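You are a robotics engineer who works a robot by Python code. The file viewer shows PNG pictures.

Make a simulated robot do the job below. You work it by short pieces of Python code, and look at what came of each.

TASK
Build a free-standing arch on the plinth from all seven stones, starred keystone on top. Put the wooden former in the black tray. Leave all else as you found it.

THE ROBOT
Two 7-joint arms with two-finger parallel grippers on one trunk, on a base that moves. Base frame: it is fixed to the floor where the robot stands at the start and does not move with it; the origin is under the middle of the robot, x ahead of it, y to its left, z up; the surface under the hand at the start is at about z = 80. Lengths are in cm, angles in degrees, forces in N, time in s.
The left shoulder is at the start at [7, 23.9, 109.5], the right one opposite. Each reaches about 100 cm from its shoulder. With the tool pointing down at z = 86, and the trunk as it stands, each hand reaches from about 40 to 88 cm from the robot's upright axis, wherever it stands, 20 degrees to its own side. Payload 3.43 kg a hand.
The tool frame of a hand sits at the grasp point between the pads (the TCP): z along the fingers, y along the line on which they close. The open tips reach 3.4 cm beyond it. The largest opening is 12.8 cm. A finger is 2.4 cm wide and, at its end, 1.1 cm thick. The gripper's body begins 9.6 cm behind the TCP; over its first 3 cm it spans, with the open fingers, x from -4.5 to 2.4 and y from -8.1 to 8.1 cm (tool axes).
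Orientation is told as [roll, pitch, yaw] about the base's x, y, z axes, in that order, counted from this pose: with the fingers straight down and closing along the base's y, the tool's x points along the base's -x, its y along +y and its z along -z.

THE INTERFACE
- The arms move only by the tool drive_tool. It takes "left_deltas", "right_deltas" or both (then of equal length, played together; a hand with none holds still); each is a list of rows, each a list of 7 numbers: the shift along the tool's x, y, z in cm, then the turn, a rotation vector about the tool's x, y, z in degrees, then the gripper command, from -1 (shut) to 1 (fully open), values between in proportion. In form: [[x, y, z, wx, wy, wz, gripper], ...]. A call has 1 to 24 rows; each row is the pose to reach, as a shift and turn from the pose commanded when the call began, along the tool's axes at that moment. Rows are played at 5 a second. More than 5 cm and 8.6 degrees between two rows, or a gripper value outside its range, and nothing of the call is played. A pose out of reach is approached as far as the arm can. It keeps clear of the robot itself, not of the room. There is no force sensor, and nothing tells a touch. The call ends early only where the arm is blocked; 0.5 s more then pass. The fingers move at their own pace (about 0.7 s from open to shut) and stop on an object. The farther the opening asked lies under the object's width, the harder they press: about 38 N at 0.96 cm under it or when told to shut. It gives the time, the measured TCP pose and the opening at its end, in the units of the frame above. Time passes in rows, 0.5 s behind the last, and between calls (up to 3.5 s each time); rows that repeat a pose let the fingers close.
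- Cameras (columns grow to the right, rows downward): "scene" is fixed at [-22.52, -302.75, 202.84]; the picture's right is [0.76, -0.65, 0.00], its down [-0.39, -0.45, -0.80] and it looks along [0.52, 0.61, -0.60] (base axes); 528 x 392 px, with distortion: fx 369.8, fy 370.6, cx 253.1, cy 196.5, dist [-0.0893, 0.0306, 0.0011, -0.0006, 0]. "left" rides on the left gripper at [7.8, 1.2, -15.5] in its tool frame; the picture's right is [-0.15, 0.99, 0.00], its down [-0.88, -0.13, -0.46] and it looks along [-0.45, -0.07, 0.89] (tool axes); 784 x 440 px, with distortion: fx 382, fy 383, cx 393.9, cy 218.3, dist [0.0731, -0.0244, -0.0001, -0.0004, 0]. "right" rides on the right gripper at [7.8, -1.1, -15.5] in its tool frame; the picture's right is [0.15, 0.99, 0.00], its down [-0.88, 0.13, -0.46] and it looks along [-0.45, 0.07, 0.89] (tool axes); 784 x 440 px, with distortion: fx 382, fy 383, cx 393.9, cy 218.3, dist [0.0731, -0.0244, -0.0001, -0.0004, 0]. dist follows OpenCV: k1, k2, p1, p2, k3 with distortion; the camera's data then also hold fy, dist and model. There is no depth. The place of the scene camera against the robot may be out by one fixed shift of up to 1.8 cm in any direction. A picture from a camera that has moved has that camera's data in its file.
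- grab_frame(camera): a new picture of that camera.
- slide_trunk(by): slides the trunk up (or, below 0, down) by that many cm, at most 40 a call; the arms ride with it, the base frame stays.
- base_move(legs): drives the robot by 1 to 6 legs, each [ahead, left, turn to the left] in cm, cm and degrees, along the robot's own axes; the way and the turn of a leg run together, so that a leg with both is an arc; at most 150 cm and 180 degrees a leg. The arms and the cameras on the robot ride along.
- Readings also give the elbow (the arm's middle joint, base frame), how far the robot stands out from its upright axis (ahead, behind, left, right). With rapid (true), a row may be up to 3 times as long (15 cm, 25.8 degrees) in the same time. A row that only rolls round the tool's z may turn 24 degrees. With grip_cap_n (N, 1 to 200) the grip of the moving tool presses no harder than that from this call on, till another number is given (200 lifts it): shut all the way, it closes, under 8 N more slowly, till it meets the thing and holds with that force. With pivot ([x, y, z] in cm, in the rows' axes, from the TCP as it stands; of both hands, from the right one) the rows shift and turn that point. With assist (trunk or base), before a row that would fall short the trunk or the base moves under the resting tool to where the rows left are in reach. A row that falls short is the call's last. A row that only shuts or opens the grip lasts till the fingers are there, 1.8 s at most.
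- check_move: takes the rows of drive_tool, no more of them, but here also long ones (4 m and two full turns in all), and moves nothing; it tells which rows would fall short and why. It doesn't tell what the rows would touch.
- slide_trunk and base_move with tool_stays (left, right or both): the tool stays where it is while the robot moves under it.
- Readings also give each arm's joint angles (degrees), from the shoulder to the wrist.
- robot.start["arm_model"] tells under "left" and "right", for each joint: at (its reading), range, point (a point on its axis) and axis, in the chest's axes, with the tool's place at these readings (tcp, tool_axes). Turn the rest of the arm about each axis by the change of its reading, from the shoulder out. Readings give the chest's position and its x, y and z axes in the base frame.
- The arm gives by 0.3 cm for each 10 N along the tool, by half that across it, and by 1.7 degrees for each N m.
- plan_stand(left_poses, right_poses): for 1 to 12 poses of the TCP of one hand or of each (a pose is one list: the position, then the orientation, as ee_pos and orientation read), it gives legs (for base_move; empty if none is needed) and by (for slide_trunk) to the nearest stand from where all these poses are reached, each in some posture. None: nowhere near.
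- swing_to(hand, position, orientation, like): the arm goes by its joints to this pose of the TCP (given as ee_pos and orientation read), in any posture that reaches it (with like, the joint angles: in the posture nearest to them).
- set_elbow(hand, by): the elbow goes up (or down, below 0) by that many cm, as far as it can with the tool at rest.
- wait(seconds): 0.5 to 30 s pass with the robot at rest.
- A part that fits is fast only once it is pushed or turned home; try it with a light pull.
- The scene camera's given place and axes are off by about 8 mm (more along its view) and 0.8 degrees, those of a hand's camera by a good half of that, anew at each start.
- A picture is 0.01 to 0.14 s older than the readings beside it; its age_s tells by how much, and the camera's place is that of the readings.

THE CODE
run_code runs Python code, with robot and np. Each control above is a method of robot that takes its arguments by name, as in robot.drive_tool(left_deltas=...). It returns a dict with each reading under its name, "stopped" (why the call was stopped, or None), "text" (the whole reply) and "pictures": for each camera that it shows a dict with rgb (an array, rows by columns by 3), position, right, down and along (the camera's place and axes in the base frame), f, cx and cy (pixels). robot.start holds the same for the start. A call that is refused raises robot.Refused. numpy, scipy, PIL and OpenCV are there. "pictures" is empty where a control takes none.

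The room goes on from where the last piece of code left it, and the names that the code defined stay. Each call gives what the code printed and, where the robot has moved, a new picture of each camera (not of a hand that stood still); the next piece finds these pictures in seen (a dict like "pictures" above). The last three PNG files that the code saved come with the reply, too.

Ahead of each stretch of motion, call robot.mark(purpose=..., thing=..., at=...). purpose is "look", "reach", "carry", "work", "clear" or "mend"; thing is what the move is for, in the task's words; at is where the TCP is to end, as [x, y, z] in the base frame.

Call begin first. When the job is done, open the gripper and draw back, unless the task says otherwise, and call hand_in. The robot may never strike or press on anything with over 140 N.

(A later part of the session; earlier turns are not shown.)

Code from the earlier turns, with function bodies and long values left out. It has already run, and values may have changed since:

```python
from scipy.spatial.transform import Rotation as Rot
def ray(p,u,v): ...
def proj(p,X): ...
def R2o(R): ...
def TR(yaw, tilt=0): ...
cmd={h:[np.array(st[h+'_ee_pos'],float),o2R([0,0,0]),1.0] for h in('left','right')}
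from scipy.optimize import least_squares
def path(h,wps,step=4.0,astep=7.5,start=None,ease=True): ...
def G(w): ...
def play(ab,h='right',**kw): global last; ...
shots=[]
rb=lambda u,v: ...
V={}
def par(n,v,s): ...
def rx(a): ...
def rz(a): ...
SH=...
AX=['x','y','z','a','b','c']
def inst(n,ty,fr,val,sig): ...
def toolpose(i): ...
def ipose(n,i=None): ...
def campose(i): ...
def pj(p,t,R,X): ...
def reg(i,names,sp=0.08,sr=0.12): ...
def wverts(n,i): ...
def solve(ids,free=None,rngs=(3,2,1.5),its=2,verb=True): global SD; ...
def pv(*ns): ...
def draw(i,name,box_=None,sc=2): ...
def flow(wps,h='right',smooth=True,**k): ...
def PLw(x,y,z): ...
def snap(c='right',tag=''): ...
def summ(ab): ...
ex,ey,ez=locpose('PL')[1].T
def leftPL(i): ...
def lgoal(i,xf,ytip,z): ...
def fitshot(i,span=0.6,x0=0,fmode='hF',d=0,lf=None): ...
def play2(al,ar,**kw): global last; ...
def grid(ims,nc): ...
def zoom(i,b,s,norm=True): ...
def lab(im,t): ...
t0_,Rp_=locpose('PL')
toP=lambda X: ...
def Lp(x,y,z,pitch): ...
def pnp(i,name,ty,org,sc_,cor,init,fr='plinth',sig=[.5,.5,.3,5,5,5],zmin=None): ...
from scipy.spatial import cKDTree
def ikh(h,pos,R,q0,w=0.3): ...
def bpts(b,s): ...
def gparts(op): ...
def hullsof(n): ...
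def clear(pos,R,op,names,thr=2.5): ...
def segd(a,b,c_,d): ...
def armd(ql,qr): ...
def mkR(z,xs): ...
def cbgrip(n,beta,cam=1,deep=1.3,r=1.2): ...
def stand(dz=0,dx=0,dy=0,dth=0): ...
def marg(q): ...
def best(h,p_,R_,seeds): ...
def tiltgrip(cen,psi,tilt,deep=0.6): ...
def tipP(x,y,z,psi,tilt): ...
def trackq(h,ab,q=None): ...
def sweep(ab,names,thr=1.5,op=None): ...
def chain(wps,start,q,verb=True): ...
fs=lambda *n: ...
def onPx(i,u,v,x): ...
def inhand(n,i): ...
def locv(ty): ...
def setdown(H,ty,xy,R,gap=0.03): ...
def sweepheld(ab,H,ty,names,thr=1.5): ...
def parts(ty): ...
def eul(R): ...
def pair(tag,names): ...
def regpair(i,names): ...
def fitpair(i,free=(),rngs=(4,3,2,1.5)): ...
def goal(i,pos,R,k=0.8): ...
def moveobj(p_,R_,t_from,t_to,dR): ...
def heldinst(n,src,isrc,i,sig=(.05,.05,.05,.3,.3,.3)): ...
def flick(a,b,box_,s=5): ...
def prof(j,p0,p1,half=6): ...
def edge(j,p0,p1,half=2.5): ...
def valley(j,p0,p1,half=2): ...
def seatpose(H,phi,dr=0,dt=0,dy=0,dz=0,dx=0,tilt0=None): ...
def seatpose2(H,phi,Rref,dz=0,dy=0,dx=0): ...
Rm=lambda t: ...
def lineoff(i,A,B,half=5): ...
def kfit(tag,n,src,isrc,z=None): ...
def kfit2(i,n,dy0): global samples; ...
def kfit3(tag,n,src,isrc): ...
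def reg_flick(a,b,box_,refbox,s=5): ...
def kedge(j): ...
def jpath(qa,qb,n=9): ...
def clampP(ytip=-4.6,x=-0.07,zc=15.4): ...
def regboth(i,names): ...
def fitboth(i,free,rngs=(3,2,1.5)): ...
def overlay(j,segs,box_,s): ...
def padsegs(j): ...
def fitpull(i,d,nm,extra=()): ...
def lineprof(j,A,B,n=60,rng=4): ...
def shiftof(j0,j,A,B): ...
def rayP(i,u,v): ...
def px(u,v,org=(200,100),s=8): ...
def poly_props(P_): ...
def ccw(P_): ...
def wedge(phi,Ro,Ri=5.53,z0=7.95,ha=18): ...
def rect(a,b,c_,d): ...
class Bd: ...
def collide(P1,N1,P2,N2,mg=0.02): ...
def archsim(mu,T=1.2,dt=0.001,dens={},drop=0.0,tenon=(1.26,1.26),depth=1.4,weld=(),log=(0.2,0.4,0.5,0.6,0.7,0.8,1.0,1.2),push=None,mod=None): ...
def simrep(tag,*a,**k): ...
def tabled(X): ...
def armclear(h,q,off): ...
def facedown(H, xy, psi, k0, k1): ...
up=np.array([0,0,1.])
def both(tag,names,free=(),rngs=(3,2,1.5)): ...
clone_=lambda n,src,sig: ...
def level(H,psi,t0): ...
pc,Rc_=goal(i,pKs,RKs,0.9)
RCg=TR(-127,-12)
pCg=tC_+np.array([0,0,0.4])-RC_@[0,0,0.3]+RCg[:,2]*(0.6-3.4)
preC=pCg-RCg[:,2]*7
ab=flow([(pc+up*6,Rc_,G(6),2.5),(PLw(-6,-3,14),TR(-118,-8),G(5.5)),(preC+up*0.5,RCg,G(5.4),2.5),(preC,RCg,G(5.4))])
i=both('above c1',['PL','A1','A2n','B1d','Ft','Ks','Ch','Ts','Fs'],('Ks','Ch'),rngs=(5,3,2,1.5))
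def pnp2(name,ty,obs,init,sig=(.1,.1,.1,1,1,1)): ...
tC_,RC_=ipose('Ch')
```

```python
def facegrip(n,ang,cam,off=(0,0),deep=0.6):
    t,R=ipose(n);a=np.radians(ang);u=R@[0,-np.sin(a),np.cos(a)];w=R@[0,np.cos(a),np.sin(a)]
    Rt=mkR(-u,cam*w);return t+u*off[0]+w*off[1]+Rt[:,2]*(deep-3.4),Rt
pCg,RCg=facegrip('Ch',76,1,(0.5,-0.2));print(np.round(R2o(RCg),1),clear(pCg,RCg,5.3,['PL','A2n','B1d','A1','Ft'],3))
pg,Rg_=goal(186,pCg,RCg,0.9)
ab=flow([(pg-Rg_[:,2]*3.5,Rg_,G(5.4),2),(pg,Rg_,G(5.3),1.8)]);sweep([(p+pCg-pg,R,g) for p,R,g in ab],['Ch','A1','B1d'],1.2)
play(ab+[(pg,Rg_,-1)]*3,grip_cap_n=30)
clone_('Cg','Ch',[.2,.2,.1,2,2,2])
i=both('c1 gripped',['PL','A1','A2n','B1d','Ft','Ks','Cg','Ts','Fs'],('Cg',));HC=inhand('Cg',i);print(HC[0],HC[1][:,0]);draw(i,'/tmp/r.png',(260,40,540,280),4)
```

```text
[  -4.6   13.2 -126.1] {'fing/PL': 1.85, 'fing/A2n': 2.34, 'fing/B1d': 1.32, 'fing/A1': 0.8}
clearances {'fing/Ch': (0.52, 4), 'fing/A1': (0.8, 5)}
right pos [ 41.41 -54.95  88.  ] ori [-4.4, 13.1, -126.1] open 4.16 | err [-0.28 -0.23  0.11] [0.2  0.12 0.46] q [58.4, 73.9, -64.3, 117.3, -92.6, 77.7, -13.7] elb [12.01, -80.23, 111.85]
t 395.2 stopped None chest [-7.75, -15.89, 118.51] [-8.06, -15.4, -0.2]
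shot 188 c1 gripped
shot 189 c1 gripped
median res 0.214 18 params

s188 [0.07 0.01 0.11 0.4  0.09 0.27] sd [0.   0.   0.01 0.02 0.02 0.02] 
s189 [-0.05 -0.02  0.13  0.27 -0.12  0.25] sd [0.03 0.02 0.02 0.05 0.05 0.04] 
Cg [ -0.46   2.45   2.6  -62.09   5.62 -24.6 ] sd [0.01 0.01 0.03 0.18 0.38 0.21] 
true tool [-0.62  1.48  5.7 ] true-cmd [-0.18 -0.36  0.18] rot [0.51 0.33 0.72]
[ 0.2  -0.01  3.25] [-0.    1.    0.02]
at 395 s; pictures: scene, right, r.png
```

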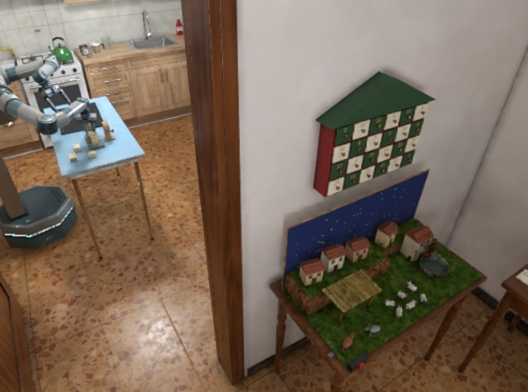

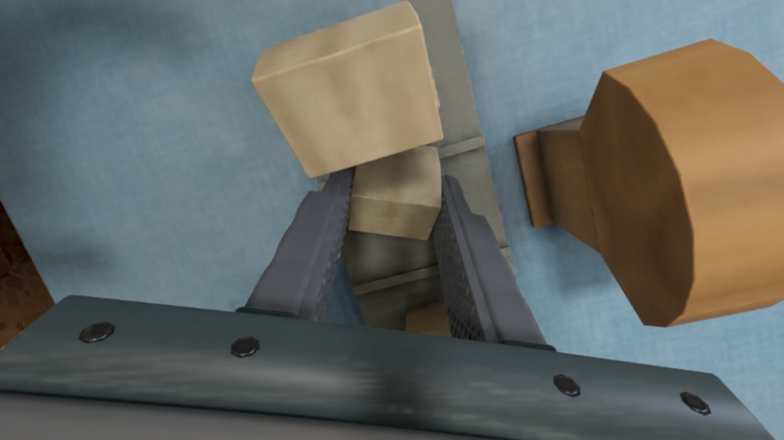

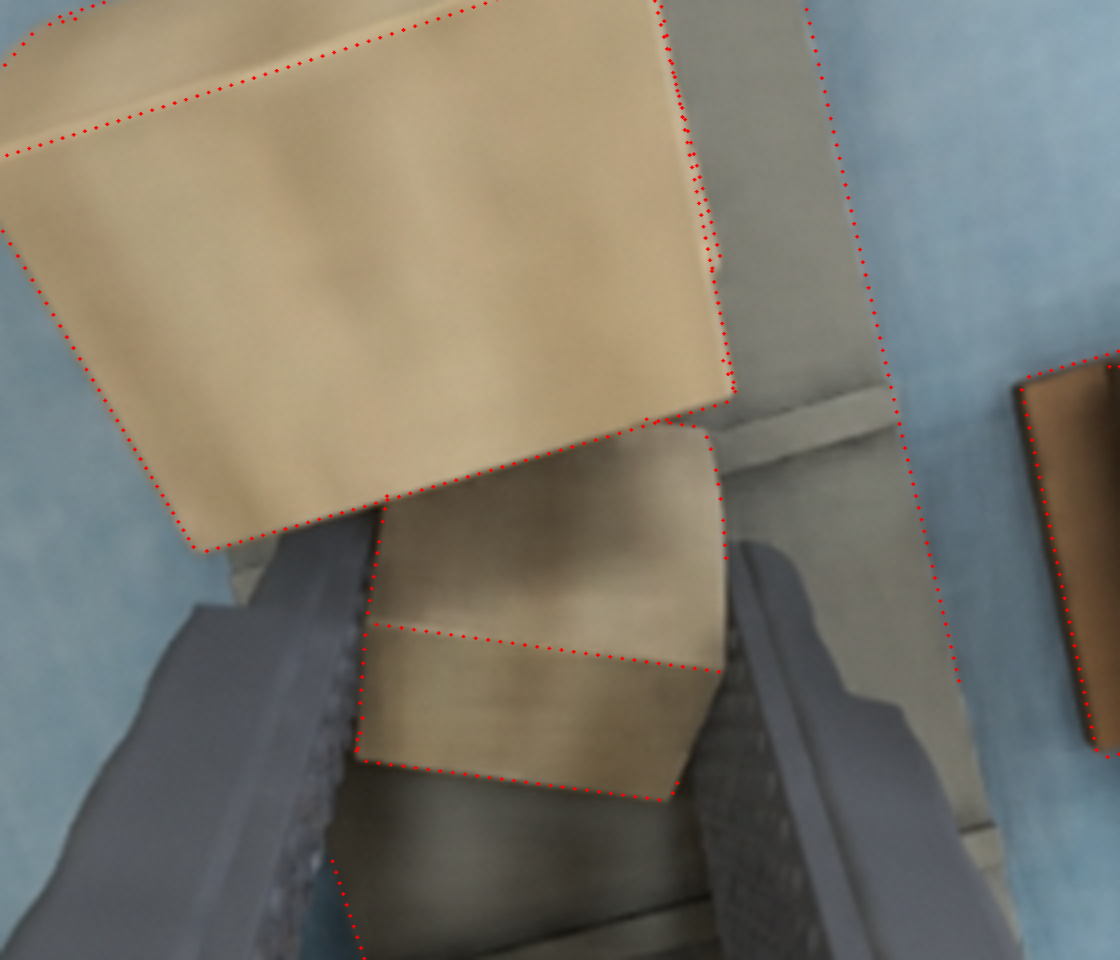

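```python
def poseB(H,y,dz=0,x=0,side=-1,roll=72.09):
    Rs_=Rp_@(rz(180) if side<0 else np.eye(3))@rx(-roll);v=locv('vous')@(Rp_.T@Rs_).T
    cen=PLw(x,y,7.95+dz-v[:,2].min());R=Rs_@H[1].T;return cen-R@H[0],R
# the pads square the stone: take out the small fitted skew
def square(H):
    x=H[1][:,0];t=np.array([0,np.sign(x[1]),0]);a=np.cross(x,t);return H[0]*[1,0,1],Rot.from_rotvec(a).as_matrix()@H[1]
HC=square(HC)
pB,RB=poseB(HC,-6.85,1.0);print(toP(pB),np.round(R2o(RB),1))
pc,Rc_=goal(188,pB,RB,0.8);p0,R0c=cmd['right'][:2]
ab=flow([(p0+up*2-ey*2,R0c,-1,1.2),(PLw(0,-2,16),TR(-135,-6),-1,3),(PLw(0,-5.5,18),TR(-207,-4),-1),(pc+up*2,Rc_,-1),(pc,Rc_,-1,1)],astep=8.3)
sweep(ab,['A2n','A1','B1d','Ft'],1.5,4.2);sweepheld(ab,HC,'vous',['PL','A2n','A1','B1d'],1.5);summ(ab)
XL=np.vstack(list(gparts(12.8).values()))@cmd['left'][1].T+cmd['left'][0];tr=cKDTree(XL[::3]);XR=np.vstack(list(gparts(4.2).values()))[::3]
print('to left hand',min(tr.query(XR@R_.T+p_)[0].min() for p_,R_,_ in ab))
robot.mark(purpose='carry',thing='lower wedge stone, right',at=[float(x) for x in pc])
play(ab)
inst('B2e','vous','plinth',[*toP(pB+RB@HC[0]),-72.09,0,180],[.3,.3,.3,1,1,1])
i=both('B2 over',['PL','A1','A2n','B1d','Ft','Ks','B2e','Ts','Fs'],('B2e','A2n'),rngs=(6,4,2,1.5));draw(i,'/tmp/r.png',(230,0,570,260),4);draw(i+1,'/tmp/l.png',(290,40,510,290),4)
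```

```text
[ 0.   -6.46 14.38] [ 0.   3.4 79.9]
clearances {'fing/A1': (0.63, 0), 'fing/B1d': (1.14, 0)}
held clearances {'PL': (0.01, 0), 'A1': (-0.19, 0), 'A2n': (0.8, 27)}
n 28 end q [ 69.  73. -62. 115. -95. 103. 140.] maxerr 0.0 elbow end [ 13. -80. 115.] lowest [ 12. -80. 112.]
to left hand 9.554924489444959
right pos [ 40.86 -63.08  96.82] ori [-0.1, 3.6, 79.6] open 4.16 | err [ 0.01 -0.36  0.21] [0.22 0.13 0.3 ] q [71.6, 74.0, -63.9, 115.1, -93.7, 102.3, 139.7] elb [13.32, -79.91, 115.06]
t 401.7 stopped None chest [-7.66, -15.92, 118.31] [-8.06, -15.4, -0.2]
shot 190 B2 over
shot 191 B2 over
median res 0.227 24 params

s190 [ 0.07 -0.07 -0.    0.37  0.04 -0.42] sd [0.02 0.01 0.02 0.07 0.07 0.03] 
s191 [-0.06 -0.01  0.12  0.26 -0.15  0.27] sd [0.03 0.02 0.02 0.05 0.05 0.04] 
B2e [  0.28  -6.87  11.2  -72.77  -0.31 179.56] sd [0.02 0.01 0.02 0.14 0.43 0.24] 
A2n [-0.03 -7.19  7.98  0.26  0.2  -0.6 ] sd [0.01 0.01 0.02 0.13 0.21 0.26] 
true tool [ 0.28 -6.48 14.41] true-cmd [ 0.14 -0.31  0.18] rot [ 0.52  0.29 -0.03]
at 402 s; pictures: scene, right, r.png, l.png
```

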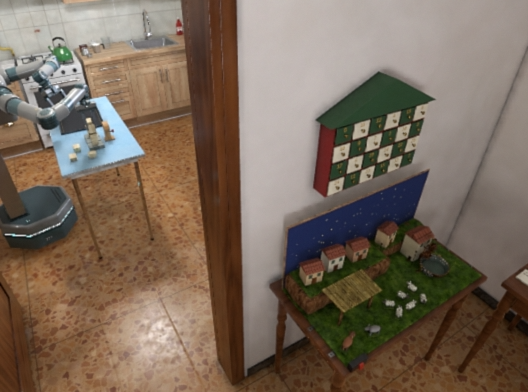

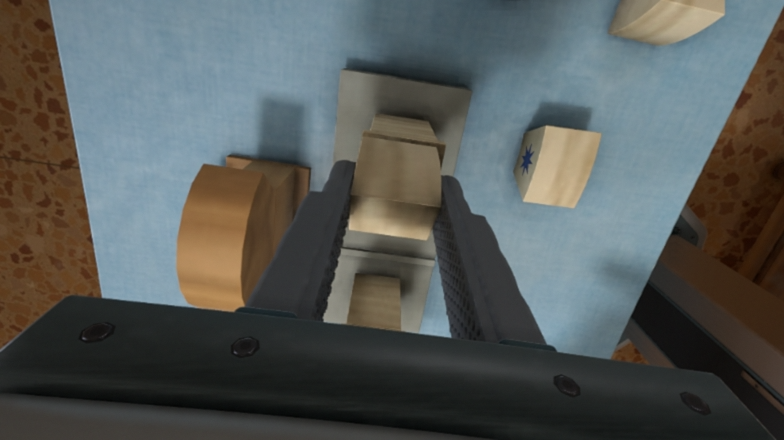

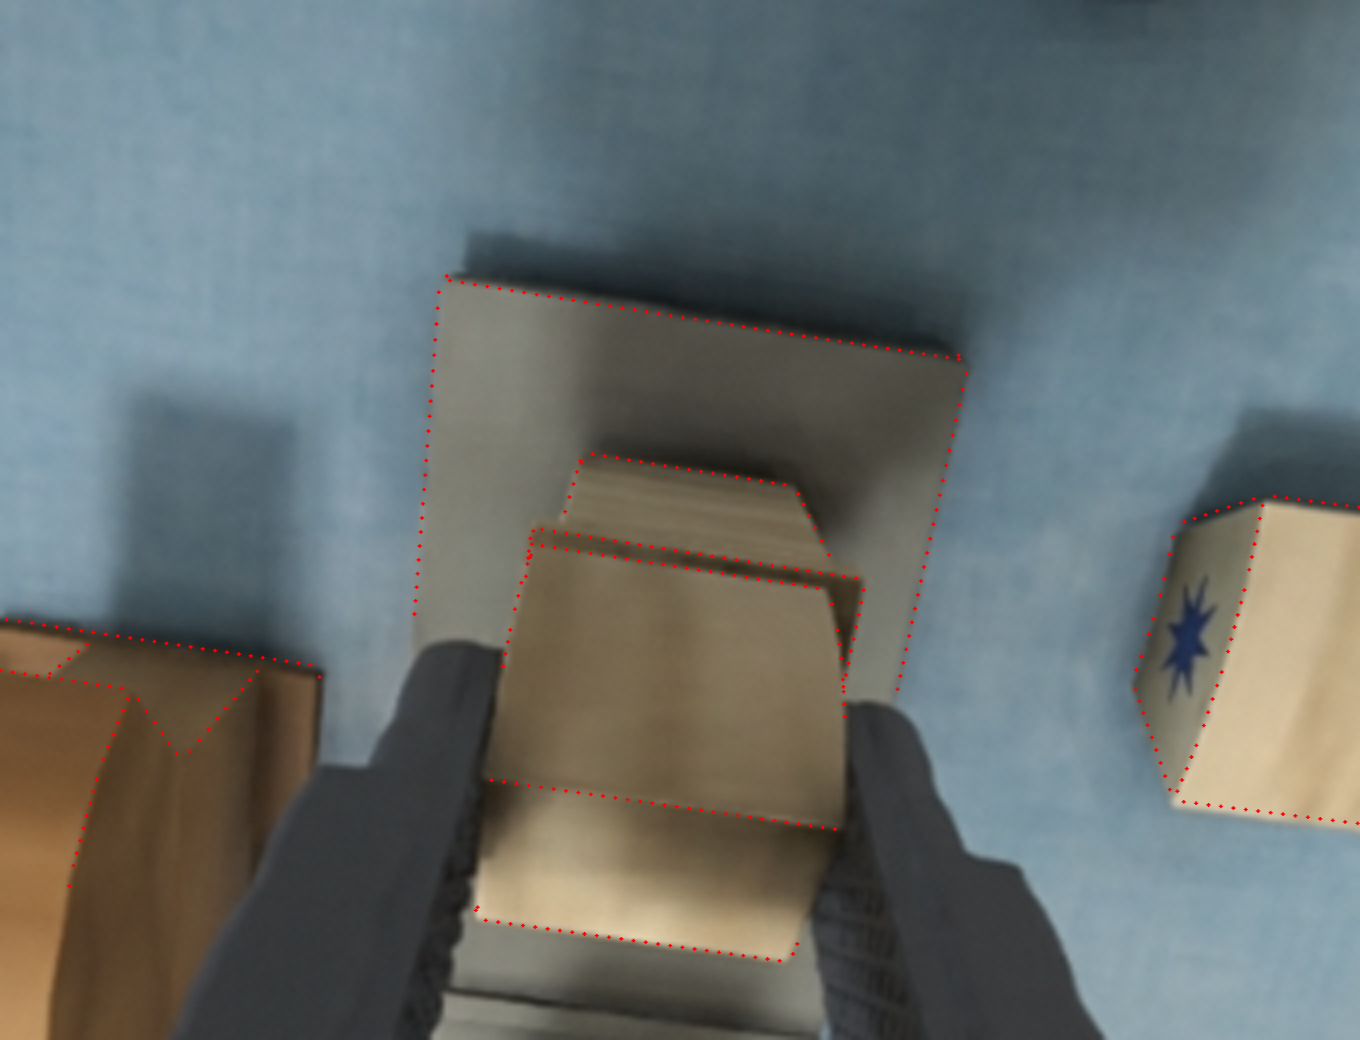

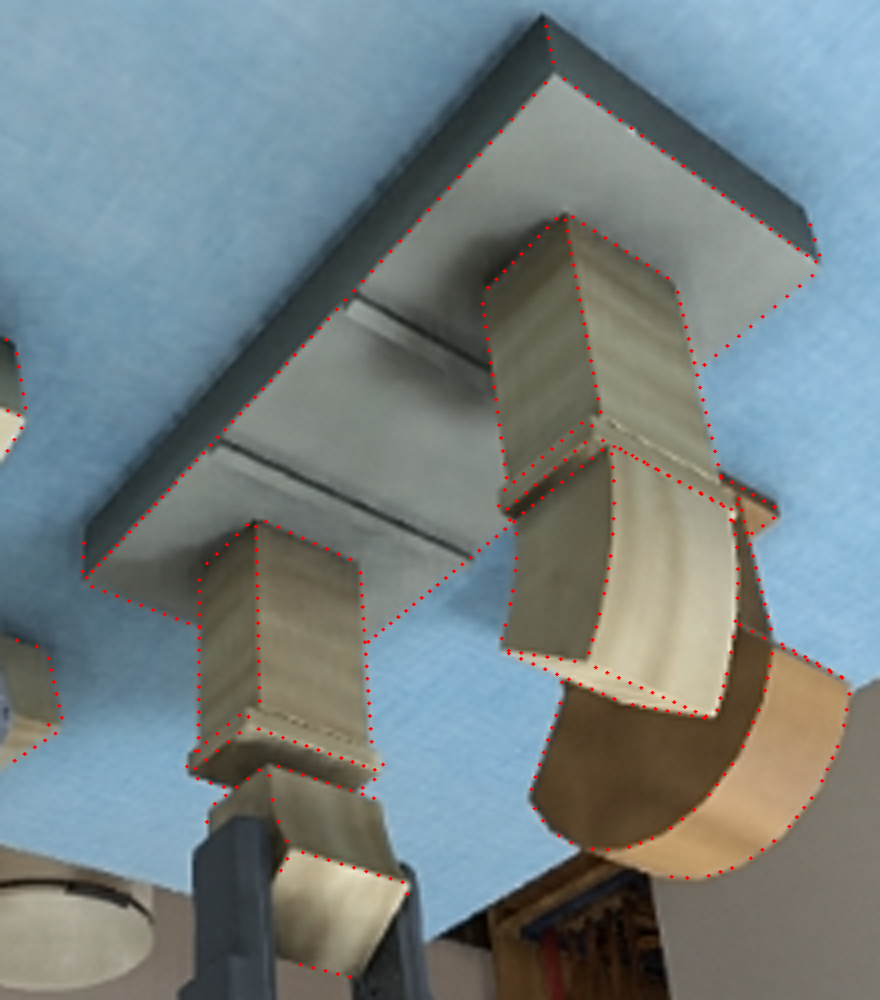

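```python
import inspect
from PIL import Image as PI
for cam in ['scene','left','right']:
    r=robot.grab_frame(camera=cam)
    PI.fromarray(r['pictures'][cam]['rgb']).save(f'/tmp/now_{cam}.png')
print(r['text'][:1500])
```

```text
taken
at 402 s; pictures: now_scene.png, now_left.png, now_right.png
```

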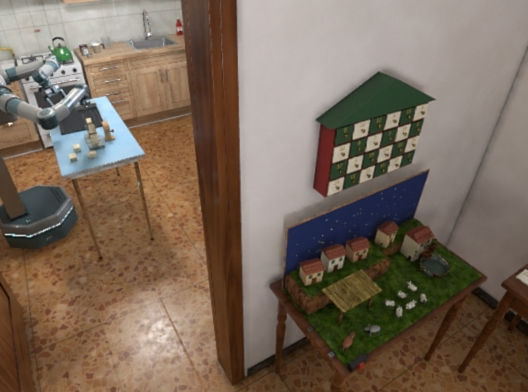

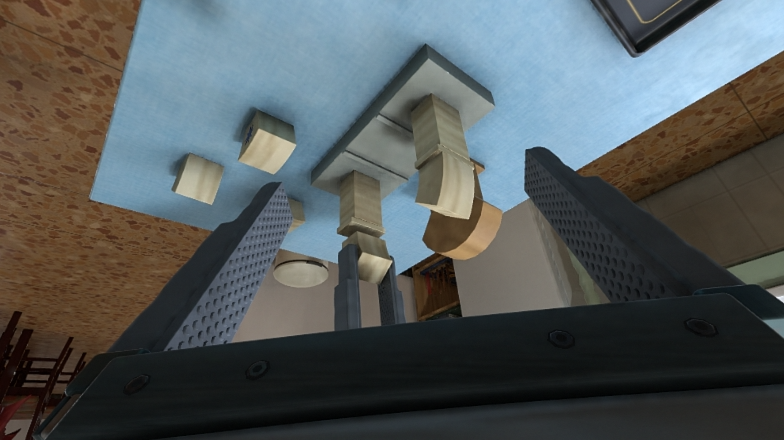

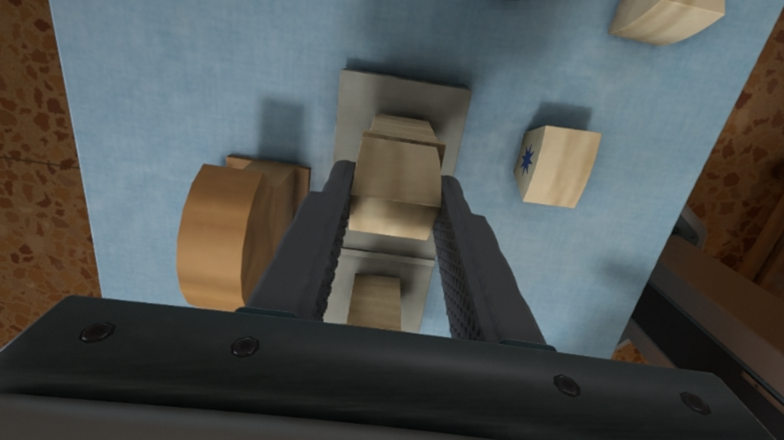

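```python
print(len(shots),both.prev)
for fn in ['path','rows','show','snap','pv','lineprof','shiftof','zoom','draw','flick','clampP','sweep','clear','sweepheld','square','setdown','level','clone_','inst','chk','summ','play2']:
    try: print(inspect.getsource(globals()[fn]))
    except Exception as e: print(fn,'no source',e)
p,R=poseB(HC,-6.9,0);pc,Rc=goal(190,p,R,1.0)
print(toP(p),toP(pc),toP(cmd['right'][0]),np.degrees(Rot.from_matrix(Rc@cmd['right'][1].T).as_rotvec())@Rp_,cmd['right'][2])
print(SH.keys()); print(SH['pier'] if 'pier' in SH else None)
```

```text
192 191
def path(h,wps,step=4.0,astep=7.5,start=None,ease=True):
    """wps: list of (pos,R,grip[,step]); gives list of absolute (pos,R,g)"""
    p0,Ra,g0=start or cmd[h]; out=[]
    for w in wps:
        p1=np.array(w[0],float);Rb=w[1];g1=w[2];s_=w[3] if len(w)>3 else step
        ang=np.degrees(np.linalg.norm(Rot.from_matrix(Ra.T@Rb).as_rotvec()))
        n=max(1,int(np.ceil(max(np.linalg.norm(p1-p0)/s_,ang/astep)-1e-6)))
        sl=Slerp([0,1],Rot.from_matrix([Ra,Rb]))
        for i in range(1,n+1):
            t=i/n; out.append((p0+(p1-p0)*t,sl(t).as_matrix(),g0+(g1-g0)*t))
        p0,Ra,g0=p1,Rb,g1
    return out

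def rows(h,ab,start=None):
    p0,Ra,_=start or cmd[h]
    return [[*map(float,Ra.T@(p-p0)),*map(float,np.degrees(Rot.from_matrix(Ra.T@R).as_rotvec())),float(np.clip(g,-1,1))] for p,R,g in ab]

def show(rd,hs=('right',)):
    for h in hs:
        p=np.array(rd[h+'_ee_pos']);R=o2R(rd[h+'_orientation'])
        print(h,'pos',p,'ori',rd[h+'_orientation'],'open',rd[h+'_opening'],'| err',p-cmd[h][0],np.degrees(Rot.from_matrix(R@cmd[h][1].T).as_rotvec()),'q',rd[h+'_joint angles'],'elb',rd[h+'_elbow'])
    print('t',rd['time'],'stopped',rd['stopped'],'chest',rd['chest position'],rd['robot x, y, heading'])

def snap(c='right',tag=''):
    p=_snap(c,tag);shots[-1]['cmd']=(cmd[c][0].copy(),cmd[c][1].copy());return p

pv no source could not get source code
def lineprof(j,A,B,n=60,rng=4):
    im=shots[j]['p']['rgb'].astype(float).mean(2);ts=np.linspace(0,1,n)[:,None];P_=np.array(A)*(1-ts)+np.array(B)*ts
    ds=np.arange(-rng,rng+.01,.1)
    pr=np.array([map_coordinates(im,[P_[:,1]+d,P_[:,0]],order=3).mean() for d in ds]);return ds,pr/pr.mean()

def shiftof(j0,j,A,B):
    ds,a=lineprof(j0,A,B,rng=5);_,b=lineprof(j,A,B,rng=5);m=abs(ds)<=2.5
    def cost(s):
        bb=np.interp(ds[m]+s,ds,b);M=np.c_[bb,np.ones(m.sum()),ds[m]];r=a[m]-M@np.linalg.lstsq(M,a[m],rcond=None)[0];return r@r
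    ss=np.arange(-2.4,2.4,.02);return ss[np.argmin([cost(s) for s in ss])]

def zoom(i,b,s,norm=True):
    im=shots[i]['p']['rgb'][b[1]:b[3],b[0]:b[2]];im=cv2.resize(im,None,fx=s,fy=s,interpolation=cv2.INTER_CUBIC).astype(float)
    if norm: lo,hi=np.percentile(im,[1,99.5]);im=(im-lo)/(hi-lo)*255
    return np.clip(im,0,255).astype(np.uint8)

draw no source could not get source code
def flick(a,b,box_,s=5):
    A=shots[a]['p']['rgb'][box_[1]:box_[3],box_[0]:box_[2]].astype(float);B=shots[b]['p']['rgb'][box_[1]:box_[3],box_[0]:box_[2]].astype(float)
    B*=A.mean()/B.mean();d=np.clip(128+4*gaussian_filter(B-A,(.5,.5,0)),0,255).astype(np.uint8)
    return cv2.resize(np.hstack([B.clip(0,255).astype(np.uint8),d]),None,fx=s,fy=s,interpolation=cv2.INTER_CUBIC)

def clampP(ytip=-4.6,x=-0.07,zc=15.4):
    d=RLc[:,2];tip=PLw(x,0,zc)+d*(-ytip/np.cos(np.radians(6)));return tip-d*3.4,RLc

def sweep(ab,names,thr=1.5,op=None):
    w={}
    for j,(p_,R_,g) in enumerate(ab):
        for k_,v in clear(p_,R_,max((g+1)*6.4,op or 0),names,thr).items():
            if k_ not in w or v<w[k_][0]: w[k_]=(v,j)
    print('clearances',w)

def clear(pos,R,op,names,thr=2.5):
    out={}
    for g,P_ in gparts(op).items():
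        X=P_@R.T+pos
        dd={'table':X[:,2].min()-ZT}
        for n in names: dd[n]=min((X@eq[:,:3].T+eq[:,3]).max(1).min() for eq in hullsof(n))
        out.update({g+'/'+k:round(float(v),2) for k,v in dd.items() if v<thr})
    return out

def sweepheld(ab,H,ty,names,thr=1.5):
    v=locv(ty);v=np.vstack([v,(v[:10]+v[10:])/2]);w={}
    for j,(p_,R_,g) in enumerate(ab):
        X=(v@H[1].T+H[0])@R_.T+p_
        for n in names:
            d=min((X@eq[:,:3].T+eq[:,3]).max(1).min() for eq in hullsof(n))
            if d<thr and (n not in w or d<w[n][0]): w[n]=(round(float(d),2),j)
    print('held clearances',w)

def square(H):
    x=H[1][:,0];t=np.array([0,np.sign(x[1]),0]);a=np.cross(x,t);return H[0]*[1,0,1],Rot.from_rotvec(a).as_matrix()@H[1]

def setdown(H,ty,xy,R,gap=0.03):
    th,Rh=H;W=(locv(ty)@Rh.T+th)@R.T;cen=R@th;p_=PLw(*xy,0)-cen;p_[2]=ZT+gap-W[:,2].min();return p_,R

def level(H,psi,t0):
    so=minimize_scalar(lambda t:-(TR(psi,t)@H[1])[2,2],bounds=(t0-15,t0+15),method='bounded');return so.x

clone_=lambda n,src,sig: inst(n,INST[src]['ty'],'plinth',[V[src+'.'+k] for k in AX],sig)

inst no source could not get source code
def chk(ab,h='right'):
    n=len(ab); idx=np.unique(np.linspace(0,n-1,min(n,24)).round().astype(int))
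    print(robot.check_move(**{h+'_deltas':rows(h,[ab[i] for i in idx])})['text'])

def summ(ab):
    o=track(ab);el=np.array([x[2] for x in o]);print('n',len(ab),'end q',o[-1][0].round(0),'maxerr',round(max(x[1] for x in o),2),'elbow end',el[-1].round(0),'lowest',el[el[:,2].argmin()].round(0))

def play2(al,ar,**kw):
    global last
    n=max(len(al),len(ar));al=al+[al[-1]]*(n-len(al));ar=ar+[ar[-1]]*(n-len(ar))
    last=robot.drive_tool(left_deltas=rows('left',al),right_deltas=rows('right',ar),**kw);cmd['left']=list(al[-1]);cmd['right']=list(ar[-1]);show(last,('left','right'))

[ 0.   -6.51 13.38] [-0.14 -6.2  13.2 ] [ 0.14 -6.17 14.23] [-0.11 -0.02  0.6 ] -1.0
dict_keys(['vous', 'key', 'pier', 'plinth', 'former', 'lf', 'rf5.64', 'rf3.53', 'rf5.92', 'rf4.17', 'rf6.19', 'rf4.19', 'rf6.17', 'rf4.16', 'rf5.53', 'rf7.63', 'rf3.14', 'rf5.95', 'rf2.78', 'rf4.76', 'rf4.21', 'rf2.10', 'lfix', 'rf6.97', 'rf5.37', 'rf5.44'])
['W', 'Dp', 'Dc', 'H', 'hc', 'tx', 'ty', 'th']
at 402 s; pictures: none, as the robot has not moved
```

```python
robot.mark(purpose='carry',thing='lower wedge stone on the right pier',at=[float(v) for v in pc])
pp=pc-ez*0.33
ab=path('right',[(pc+ez*0.3,Rc,-1,0.8),(pp,Rc,-1,0.35)])
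play(ab)
snap('right','B2e pressed');snap('left','B2e pressed')
robot.mark(purpose='work',thing='light pull on the seated wedge stone',at=[float(v) for v in pp-ey*0.7])
ab=path('right',[(pp-ey*0.7,Rc,-1,0.25)])
play(ab)
snap('right','B2e pulled');snap('left','B2e pulled')
print(len(shots))
PI.fromarray(np.vstack([flick(191,193,(320,150,420,300),4),flick(193,195,(320,150,420,300),4)])).save('/tmp/a.png')
PI.fromarray(np.vstack([flick(192,194,(320,50,480,260),3)])).save('/tmp/b.png')
```

```text
right pos [ 40.66 -62.79  95.82] ori [0.0, 3.9, 80.1] open 4.16 | err [ 0.09 -0.09  0.57] [0.05 0.28 0.2 ] q [70.5, 74.2, -64.4, 115.5, -94.5, 101.2, 139.5] elb [12.97, -79.92, 114.49]
t 402.5 stopped None chest [-7.86, -15.87, 118.45] [-8.06, -15.4, -0.2]
shot 192 B2e pressed
shot 193 B2e pressed
right pos [ 40.56 -63.45  95.72] ori [0.0, 3.5, 80.1] open 4.16 | err [ 0.11 -0.06  0.47] [0.44 0.21 0.2 ] q [70.2, 74.9, -64.2, 115.0, -94.4, 100.7, 138.2] elb [12.5, -80.33, 114.98]
t 403.5 stopped None chest [-7.86, -15.82, 118.44] [-8.06, -15.39, -0.1]
shot 194 B2e pulled
shot 195 B2e pulled
196
at 404 s; pictures: scene, right, a.png, b.png
```

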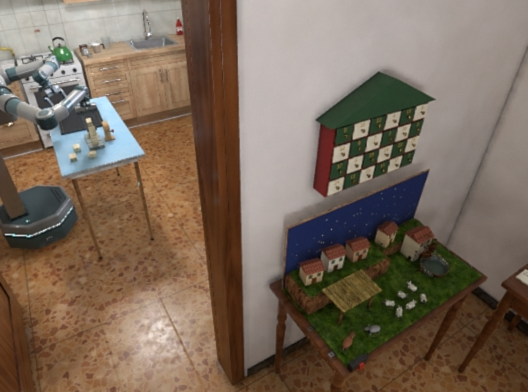

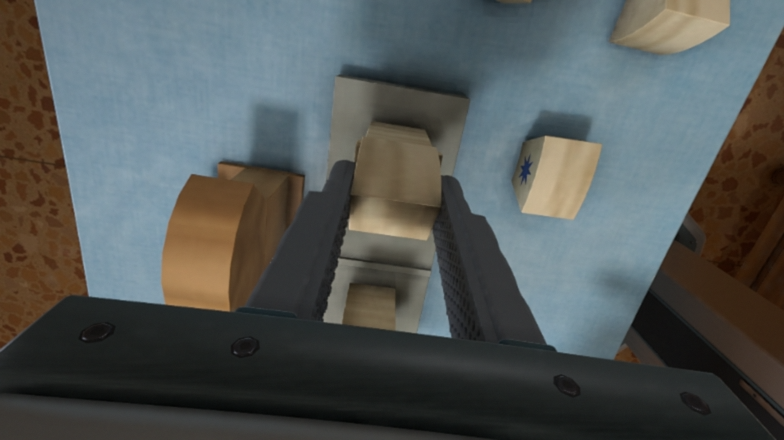

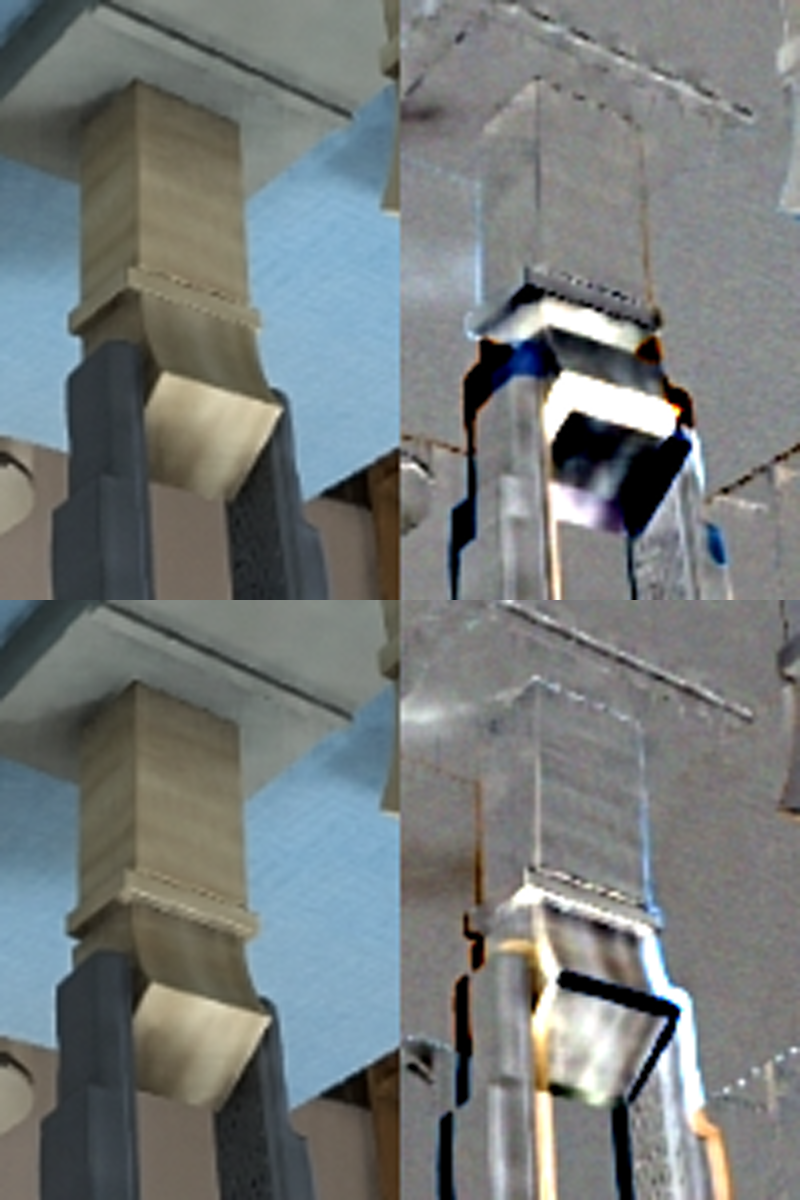

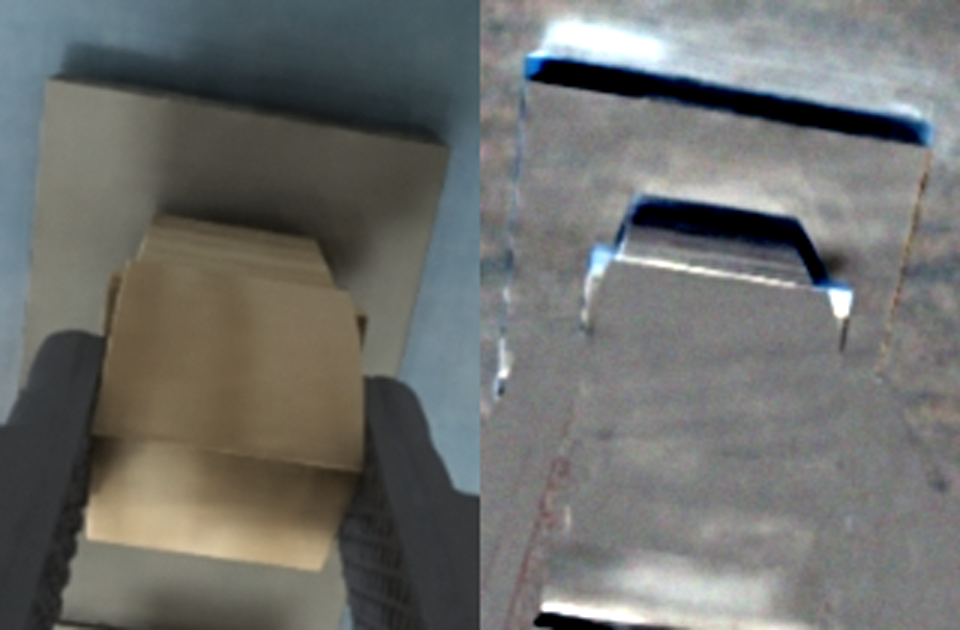

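```python
def both2(i,names,free=(),rngs=(3,2,1.5)):
    reg(i,names,0.25,0.3);reg(i+1,names,0.15,0.15)
    for k in AX: par('s%d.%s'%(i+1,k),V['s%d.%s'%(both.prev,k)],0.15)
    ty='rf%.2f'%shots[i]['open'];SH[ty]=[];inst('RF%d'%i,ty,'world',[*shots[i]['tp'],*eul(shots[i]['tR'])],[0]*6);shots[i+1]['inst'].append('RF%d'%i)
    solve([i,i+1],free=fs('s%d'%i,'s%d'%(i+1)),rngs=(8,5,3),verb=False);solve([i,i+1],free=fs('s%d'%i,'s%d'%(i+1),*free),rngs=rngs);pv('s%d'%i,'s%d'%(i+1),*free);both.prev=i+1
    tp,tR=toolpose(i);print('true tool',toP(tp),'true-cmd',(tp-shots[i]['cmd'][0])@Rp_,'rot',np.degrees(Rot.from_matrix(tR@shots[i]['cmd'][1].T).as_rotvec())@Rp_);return i
print([V['B2e.'+k] for k in AX],[V['A2n.'+k] for k in AX],AX)
inst('B2f','vous','plinth',[0,-6.9,10.17,-72.1,V['B2e.'+AX[4]],V['B2e.'+AX[5]]],[.2,.2,.2,1.5,1.5,1.5])
inst('B2g','vous','plinth',[0,-7.55,10.17,-72.1,V['B2e.'+AX[4]],V['B2e.'+AX[5]]],[.2,.2,.2,1.5,1.5,1.5])
clone_('A2o','A2n',[.1,.15,.05,1.5,1,1]);clone_('A2p','A2n',[.1,.15,.05,1.5,1,1])
base=['PL','A1','B1d','Ft','Ks','Ts','Fs']
both2(192,base+['A2o','B2f'],free=('A2o','B2f'))
both2(194,base+['A2p','B2g'],free=('A2p','B2g'))
print([ (k,V[k]) for k in V if k in SH['pier']], SH['plinth'],[V[k] for k in SH['plinth']])
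```

```text
[np.float64(0.27614614800082693), np.float64(-6.873934468006938), np.float64(11.197478725188267), np.float64(-72.77402841817735), np.float64(-0.30606874315833354), np.float64(179.55995641270667)] [np.float64(-0.03399681085623292), np.float64(-7.1911413667582), np.float64(7.981750127966307), np.float64(0.2644224228121483), np.float64(0.19664842191580545), np.float64(-0.5990493430111302)] ['x', 'y', 'z', 'a', 'b', 'c']
Traceback (most recent call last):
  File "code228", line 12, in <module>
    both2(192,base+['A2o','B2f'],free=('A2o','B2f'))
    ~~~~~^^^^^^^^^^^^^^^^^^^^^^^^^^^^^^^^^^^^^^^^^^^
  File "code228", line 2, in both2
    reg(i,names,0.25,0.3);reg(i+1,names,0.15,0.15)
    ~~~^^^^^^^^^^^^^^^^^^
TypeError: 'numpy.ndarray' object is not callable
at 404 s; pictures: none, as the robot has not moved
```

```python
print(type(reg))
import types
def users(name):
    o=[]
    def walk(c):
        return name in c.co_names or any(walk(k) for k in c.co_consts if isinstance(k,types.CodeType))
    for k,v in list(globals().items()):
        if isinstance(v,types.FunctionType) and v.__globals__ is globals() and walk(v.__code__): o.append(k)
    return o
for n in ['pc','pp','Rc','p','R','r','base','ab','cam','fn']: print(n,users(n))
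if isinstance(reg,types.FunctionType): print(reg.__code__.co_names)
```

```text
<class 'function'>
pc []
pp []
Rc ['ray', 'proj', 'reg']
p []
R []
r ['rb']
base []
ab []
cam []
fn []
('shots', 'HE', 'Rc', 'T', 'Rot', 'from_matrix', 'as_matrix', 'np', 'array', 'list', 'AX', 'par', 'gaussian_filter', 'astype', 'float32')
at 404 s; pictures: none, as the robot has not moved
```

```python
import dis
Rseat=Rc.copy();pseat=pc.copy()
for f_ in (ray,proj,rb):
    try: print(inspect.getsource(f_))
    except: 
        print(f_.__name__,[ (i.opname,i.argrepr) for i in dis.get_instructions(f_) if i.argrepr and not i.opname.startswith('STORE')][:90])
print([ (i.opname,i.argrepr) for i in dis.get_instructions(reg) if i.argrepr][:60])
```

```text
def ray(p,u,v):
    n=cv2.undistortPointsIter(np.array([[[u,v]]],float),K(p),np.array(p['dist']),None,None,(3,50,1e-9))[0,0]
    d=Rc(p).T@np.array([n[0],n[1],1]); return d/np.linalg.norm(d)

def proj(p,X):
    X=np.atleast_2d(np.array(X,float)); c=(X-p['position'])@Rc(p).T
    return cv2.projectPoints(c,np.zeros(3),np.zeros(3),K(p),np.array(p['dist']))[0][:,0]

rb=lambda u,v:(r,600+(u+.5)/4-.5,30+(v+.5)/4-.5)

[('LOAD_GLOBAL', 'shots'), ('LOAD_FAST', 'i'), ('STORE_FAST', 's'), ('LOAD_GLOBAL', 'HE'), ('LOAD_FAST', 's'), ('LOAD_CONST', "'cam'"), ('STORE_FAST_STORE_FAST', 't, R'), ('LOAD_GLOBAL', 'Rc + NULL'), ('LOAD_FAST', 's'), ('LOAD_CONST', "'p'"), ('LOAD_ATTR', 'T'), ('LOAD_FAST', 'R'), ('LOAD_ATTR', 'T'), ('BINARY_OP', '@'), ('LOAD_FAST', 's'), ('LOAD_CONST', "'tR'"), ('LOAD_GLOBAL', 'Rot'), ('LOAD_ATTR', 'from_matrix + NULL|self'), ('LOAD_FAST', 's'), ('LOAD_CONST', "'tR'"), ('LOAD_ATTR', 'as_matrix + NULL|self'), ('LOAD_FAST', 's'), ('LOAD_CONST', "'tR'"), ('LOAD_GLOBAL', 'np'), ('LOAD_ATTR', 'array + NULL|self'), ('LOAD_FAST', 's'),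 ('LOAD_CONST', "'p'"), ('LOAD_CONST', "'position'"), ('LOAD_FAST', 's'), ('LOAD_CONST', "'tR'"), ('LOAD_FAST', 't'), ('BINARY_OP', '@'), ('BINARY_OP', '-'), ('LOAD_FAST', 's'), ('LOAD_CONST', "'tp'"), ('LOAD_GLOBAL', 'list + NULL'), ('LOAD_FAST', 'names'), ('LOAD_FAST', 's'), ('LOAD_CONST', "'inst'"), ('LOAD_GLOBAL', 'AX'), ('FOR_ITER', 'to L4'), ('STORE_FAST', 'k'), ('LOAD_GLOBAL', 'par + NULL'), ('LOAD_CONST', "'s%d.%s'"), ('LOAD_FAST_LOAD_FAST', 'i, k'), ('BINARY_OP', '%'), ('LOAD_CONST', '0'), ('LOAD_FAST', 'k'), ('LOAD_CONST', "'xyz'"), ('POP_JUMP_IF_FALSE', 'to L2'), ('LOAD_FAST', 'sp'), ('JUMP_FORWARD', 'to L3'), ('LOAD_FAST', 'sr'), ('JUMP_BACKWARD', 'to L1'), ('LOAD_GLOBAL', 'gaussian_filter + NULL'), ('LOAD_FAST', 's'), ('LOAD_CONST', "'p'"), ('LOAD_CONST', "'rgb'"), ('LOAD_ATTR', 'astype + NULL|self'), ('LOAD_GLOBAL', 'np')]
at 404 s; pictures: none, as the robot has not moved
```

```python
Rc=lambda p:np.array([p['right'],p['down'],p['along']],float)
names0=['PL','A1','B1d','Ft','Ks','Ts','Fs']
both2(192,names0+['A2o','B2f'],free=('A2o','B2f'))
both2(194,names0+['A2p','B2g'],free=('A2p','B2g'))
print([ (k,round(V[k],2)) for k in SH['pier']], [(k,round(V[k],2)) for k in SH['plinth']])
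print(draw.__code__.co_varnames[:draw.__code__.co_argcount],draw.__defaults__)
```

```text
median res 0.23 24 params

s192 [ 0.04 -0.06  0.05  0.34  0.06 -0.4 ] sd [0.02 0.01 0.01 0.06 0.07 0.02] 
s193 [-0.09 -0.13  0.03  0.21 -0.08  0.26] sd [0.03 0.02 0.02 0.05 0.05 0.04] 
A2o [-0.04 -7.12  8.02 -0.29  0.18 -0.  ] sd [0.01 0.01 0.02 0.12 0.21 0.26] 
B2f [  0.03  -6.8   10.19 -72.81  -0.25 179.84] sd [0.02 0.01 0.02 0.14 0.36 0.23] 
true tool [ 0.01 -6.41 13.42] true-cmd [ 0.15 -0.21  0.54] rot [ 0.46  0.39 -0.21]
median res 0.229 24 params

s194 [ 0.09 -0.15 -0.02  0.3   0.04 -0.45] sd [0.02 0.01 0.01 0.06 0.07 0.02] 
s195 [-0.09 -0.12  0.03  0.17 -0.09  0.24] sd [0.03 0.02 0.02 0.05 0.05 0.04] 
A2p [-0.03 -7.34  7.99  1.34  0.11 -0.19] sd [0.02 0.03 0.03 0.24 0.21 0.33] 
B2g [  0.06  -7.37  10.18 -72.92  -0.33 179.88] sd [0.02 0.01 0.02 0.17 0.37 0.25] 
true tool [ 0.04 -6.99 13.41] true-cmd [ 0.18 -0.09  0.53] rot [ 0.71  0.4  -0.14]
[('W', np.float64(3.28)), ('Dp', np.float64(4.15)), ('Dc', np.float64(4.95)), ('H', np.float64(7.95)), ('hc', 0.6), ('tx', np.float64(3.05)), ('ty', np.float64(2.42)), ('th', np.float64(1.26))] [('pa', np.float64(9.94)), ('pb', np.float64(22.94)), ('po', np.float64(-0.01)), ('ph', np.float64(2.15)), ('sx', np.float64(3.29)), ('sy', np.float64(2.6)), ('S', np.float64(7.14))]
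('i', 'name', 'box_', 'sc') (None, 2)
at 404 s; pictures: none, as the robot has not moved
```

```python
robot.mark(purpose='work',thing='light pull on the seated wedge stone',at=[float(v) for v in pp-ey*1.4])
ab=path('right',[(pp-ey*1.4,Rseat,-1,0.25)])
play(ab)
snap('right','B2e pulled2');snap('left','B2e pulled2')
clone_('B2h','B2g',[.2,.3,.2,1.5,1.5,1.5]);V['B2h.y']-=0.65
inst('B2h','vous','plinth',[V['B2h.'+k] for k in AX],[.2,.3,.2,1.5,1.5,1.5])
PI.fromarray(np.vstack([flick(193,195,(320,150,420,300),4),flick(195,197,(320,150,420,300),4)])).save('/tmp/a.png')
PI.fromarray(np.hstack([zoom(i,(330,90,470,260),3) for i in (192,194,196)])).save('/tmp/b.png')
```

```text
right pos [ 40.35 -64.19  95.87] ori [-0.3, 3.3, 80.1] open 4.16 | err [ 0.02 -0.11  0.62] [ 0.59 -0.12  0.22] q [70.0, 75.8, -64.0, 114.7, -94.2, 100.2, 137.1] elb [11.97, -80.48, 115.35]
t 404.5 stopped None chest [-7.73, -15.79, 118.31] [-8.05, -15.4, -0.2]
shot 196 B2e pulled2
shot 197 B2e pulled2
at 404 s; pictures: scene, right, a.png, b.png
```

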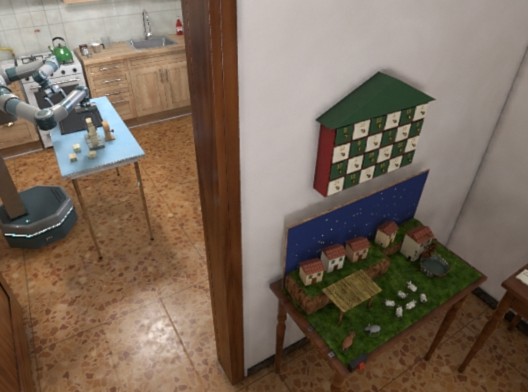

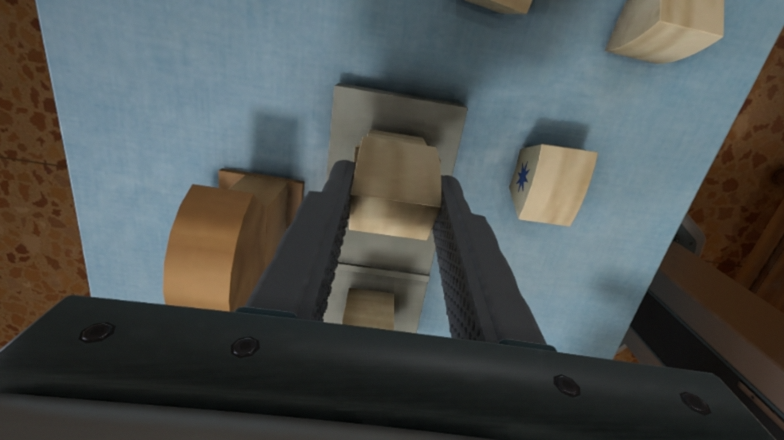

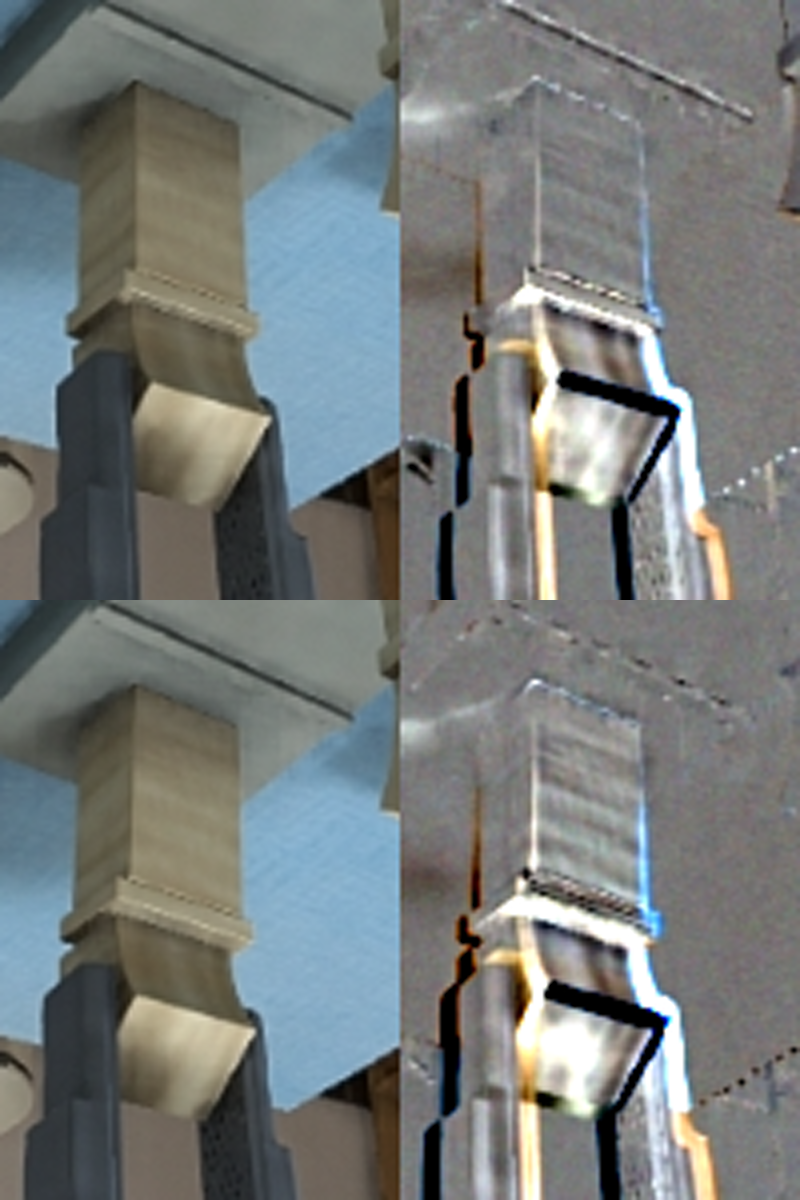

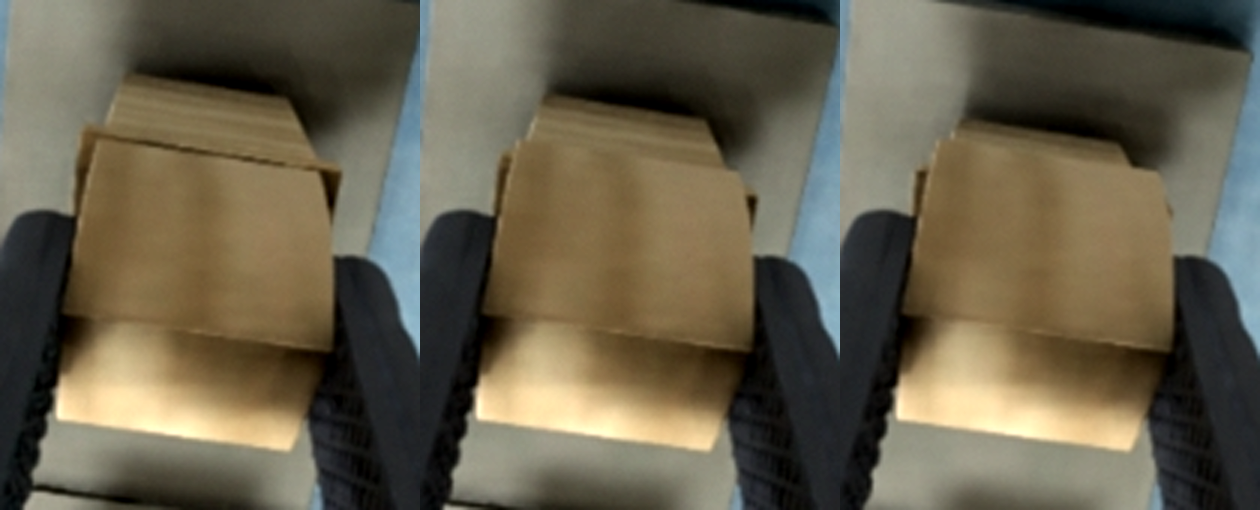

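```python
inst('A2q','pier','plinth',[-.03,-7.75,8.05,4,0.1,-0.2],[.1,.3,.1,2.5,1,1])
both2(196,names0+['A2q','B2h'],free=('A2q','B2h'),rngs=(4,3,2,1.5))
draw(197,'/tmp/a.png',(320,150,420,300),6);draw(196,'/tmp/b.png',(320,70,480,260),4)
```

```text
median res 0.229 24 params

s196 [ 0.11 -0.09 -0.03  0.24  0.08 -0.49] sd [0.02 0.01 0.01 0.06 0.06 0.03] 
s197 [-0.1  -0.11  0.03  0.19 -0.09  0.25] sd [0.03 0.02 0.02 0.05 0.05 0.04] 
A2q [-0.04 -7.75  8.02  4.33  0.2  -0.15] sd [0.02 0.04 0.03 0.32 0.27 0.4 ] 
B2h [  0.02  -8.05  10.3  -72.97  -0.4  179.93] sd [0.02 0.01 0.02 0.16 0.4  0.25] 
true tool [-0.   -7.66 13.51] true-cmd [ 0.13 -0.06  0.63] rot [ 0.91  0.29 -0.2 ]
at 404 s; pictures: a.png, b.png
```

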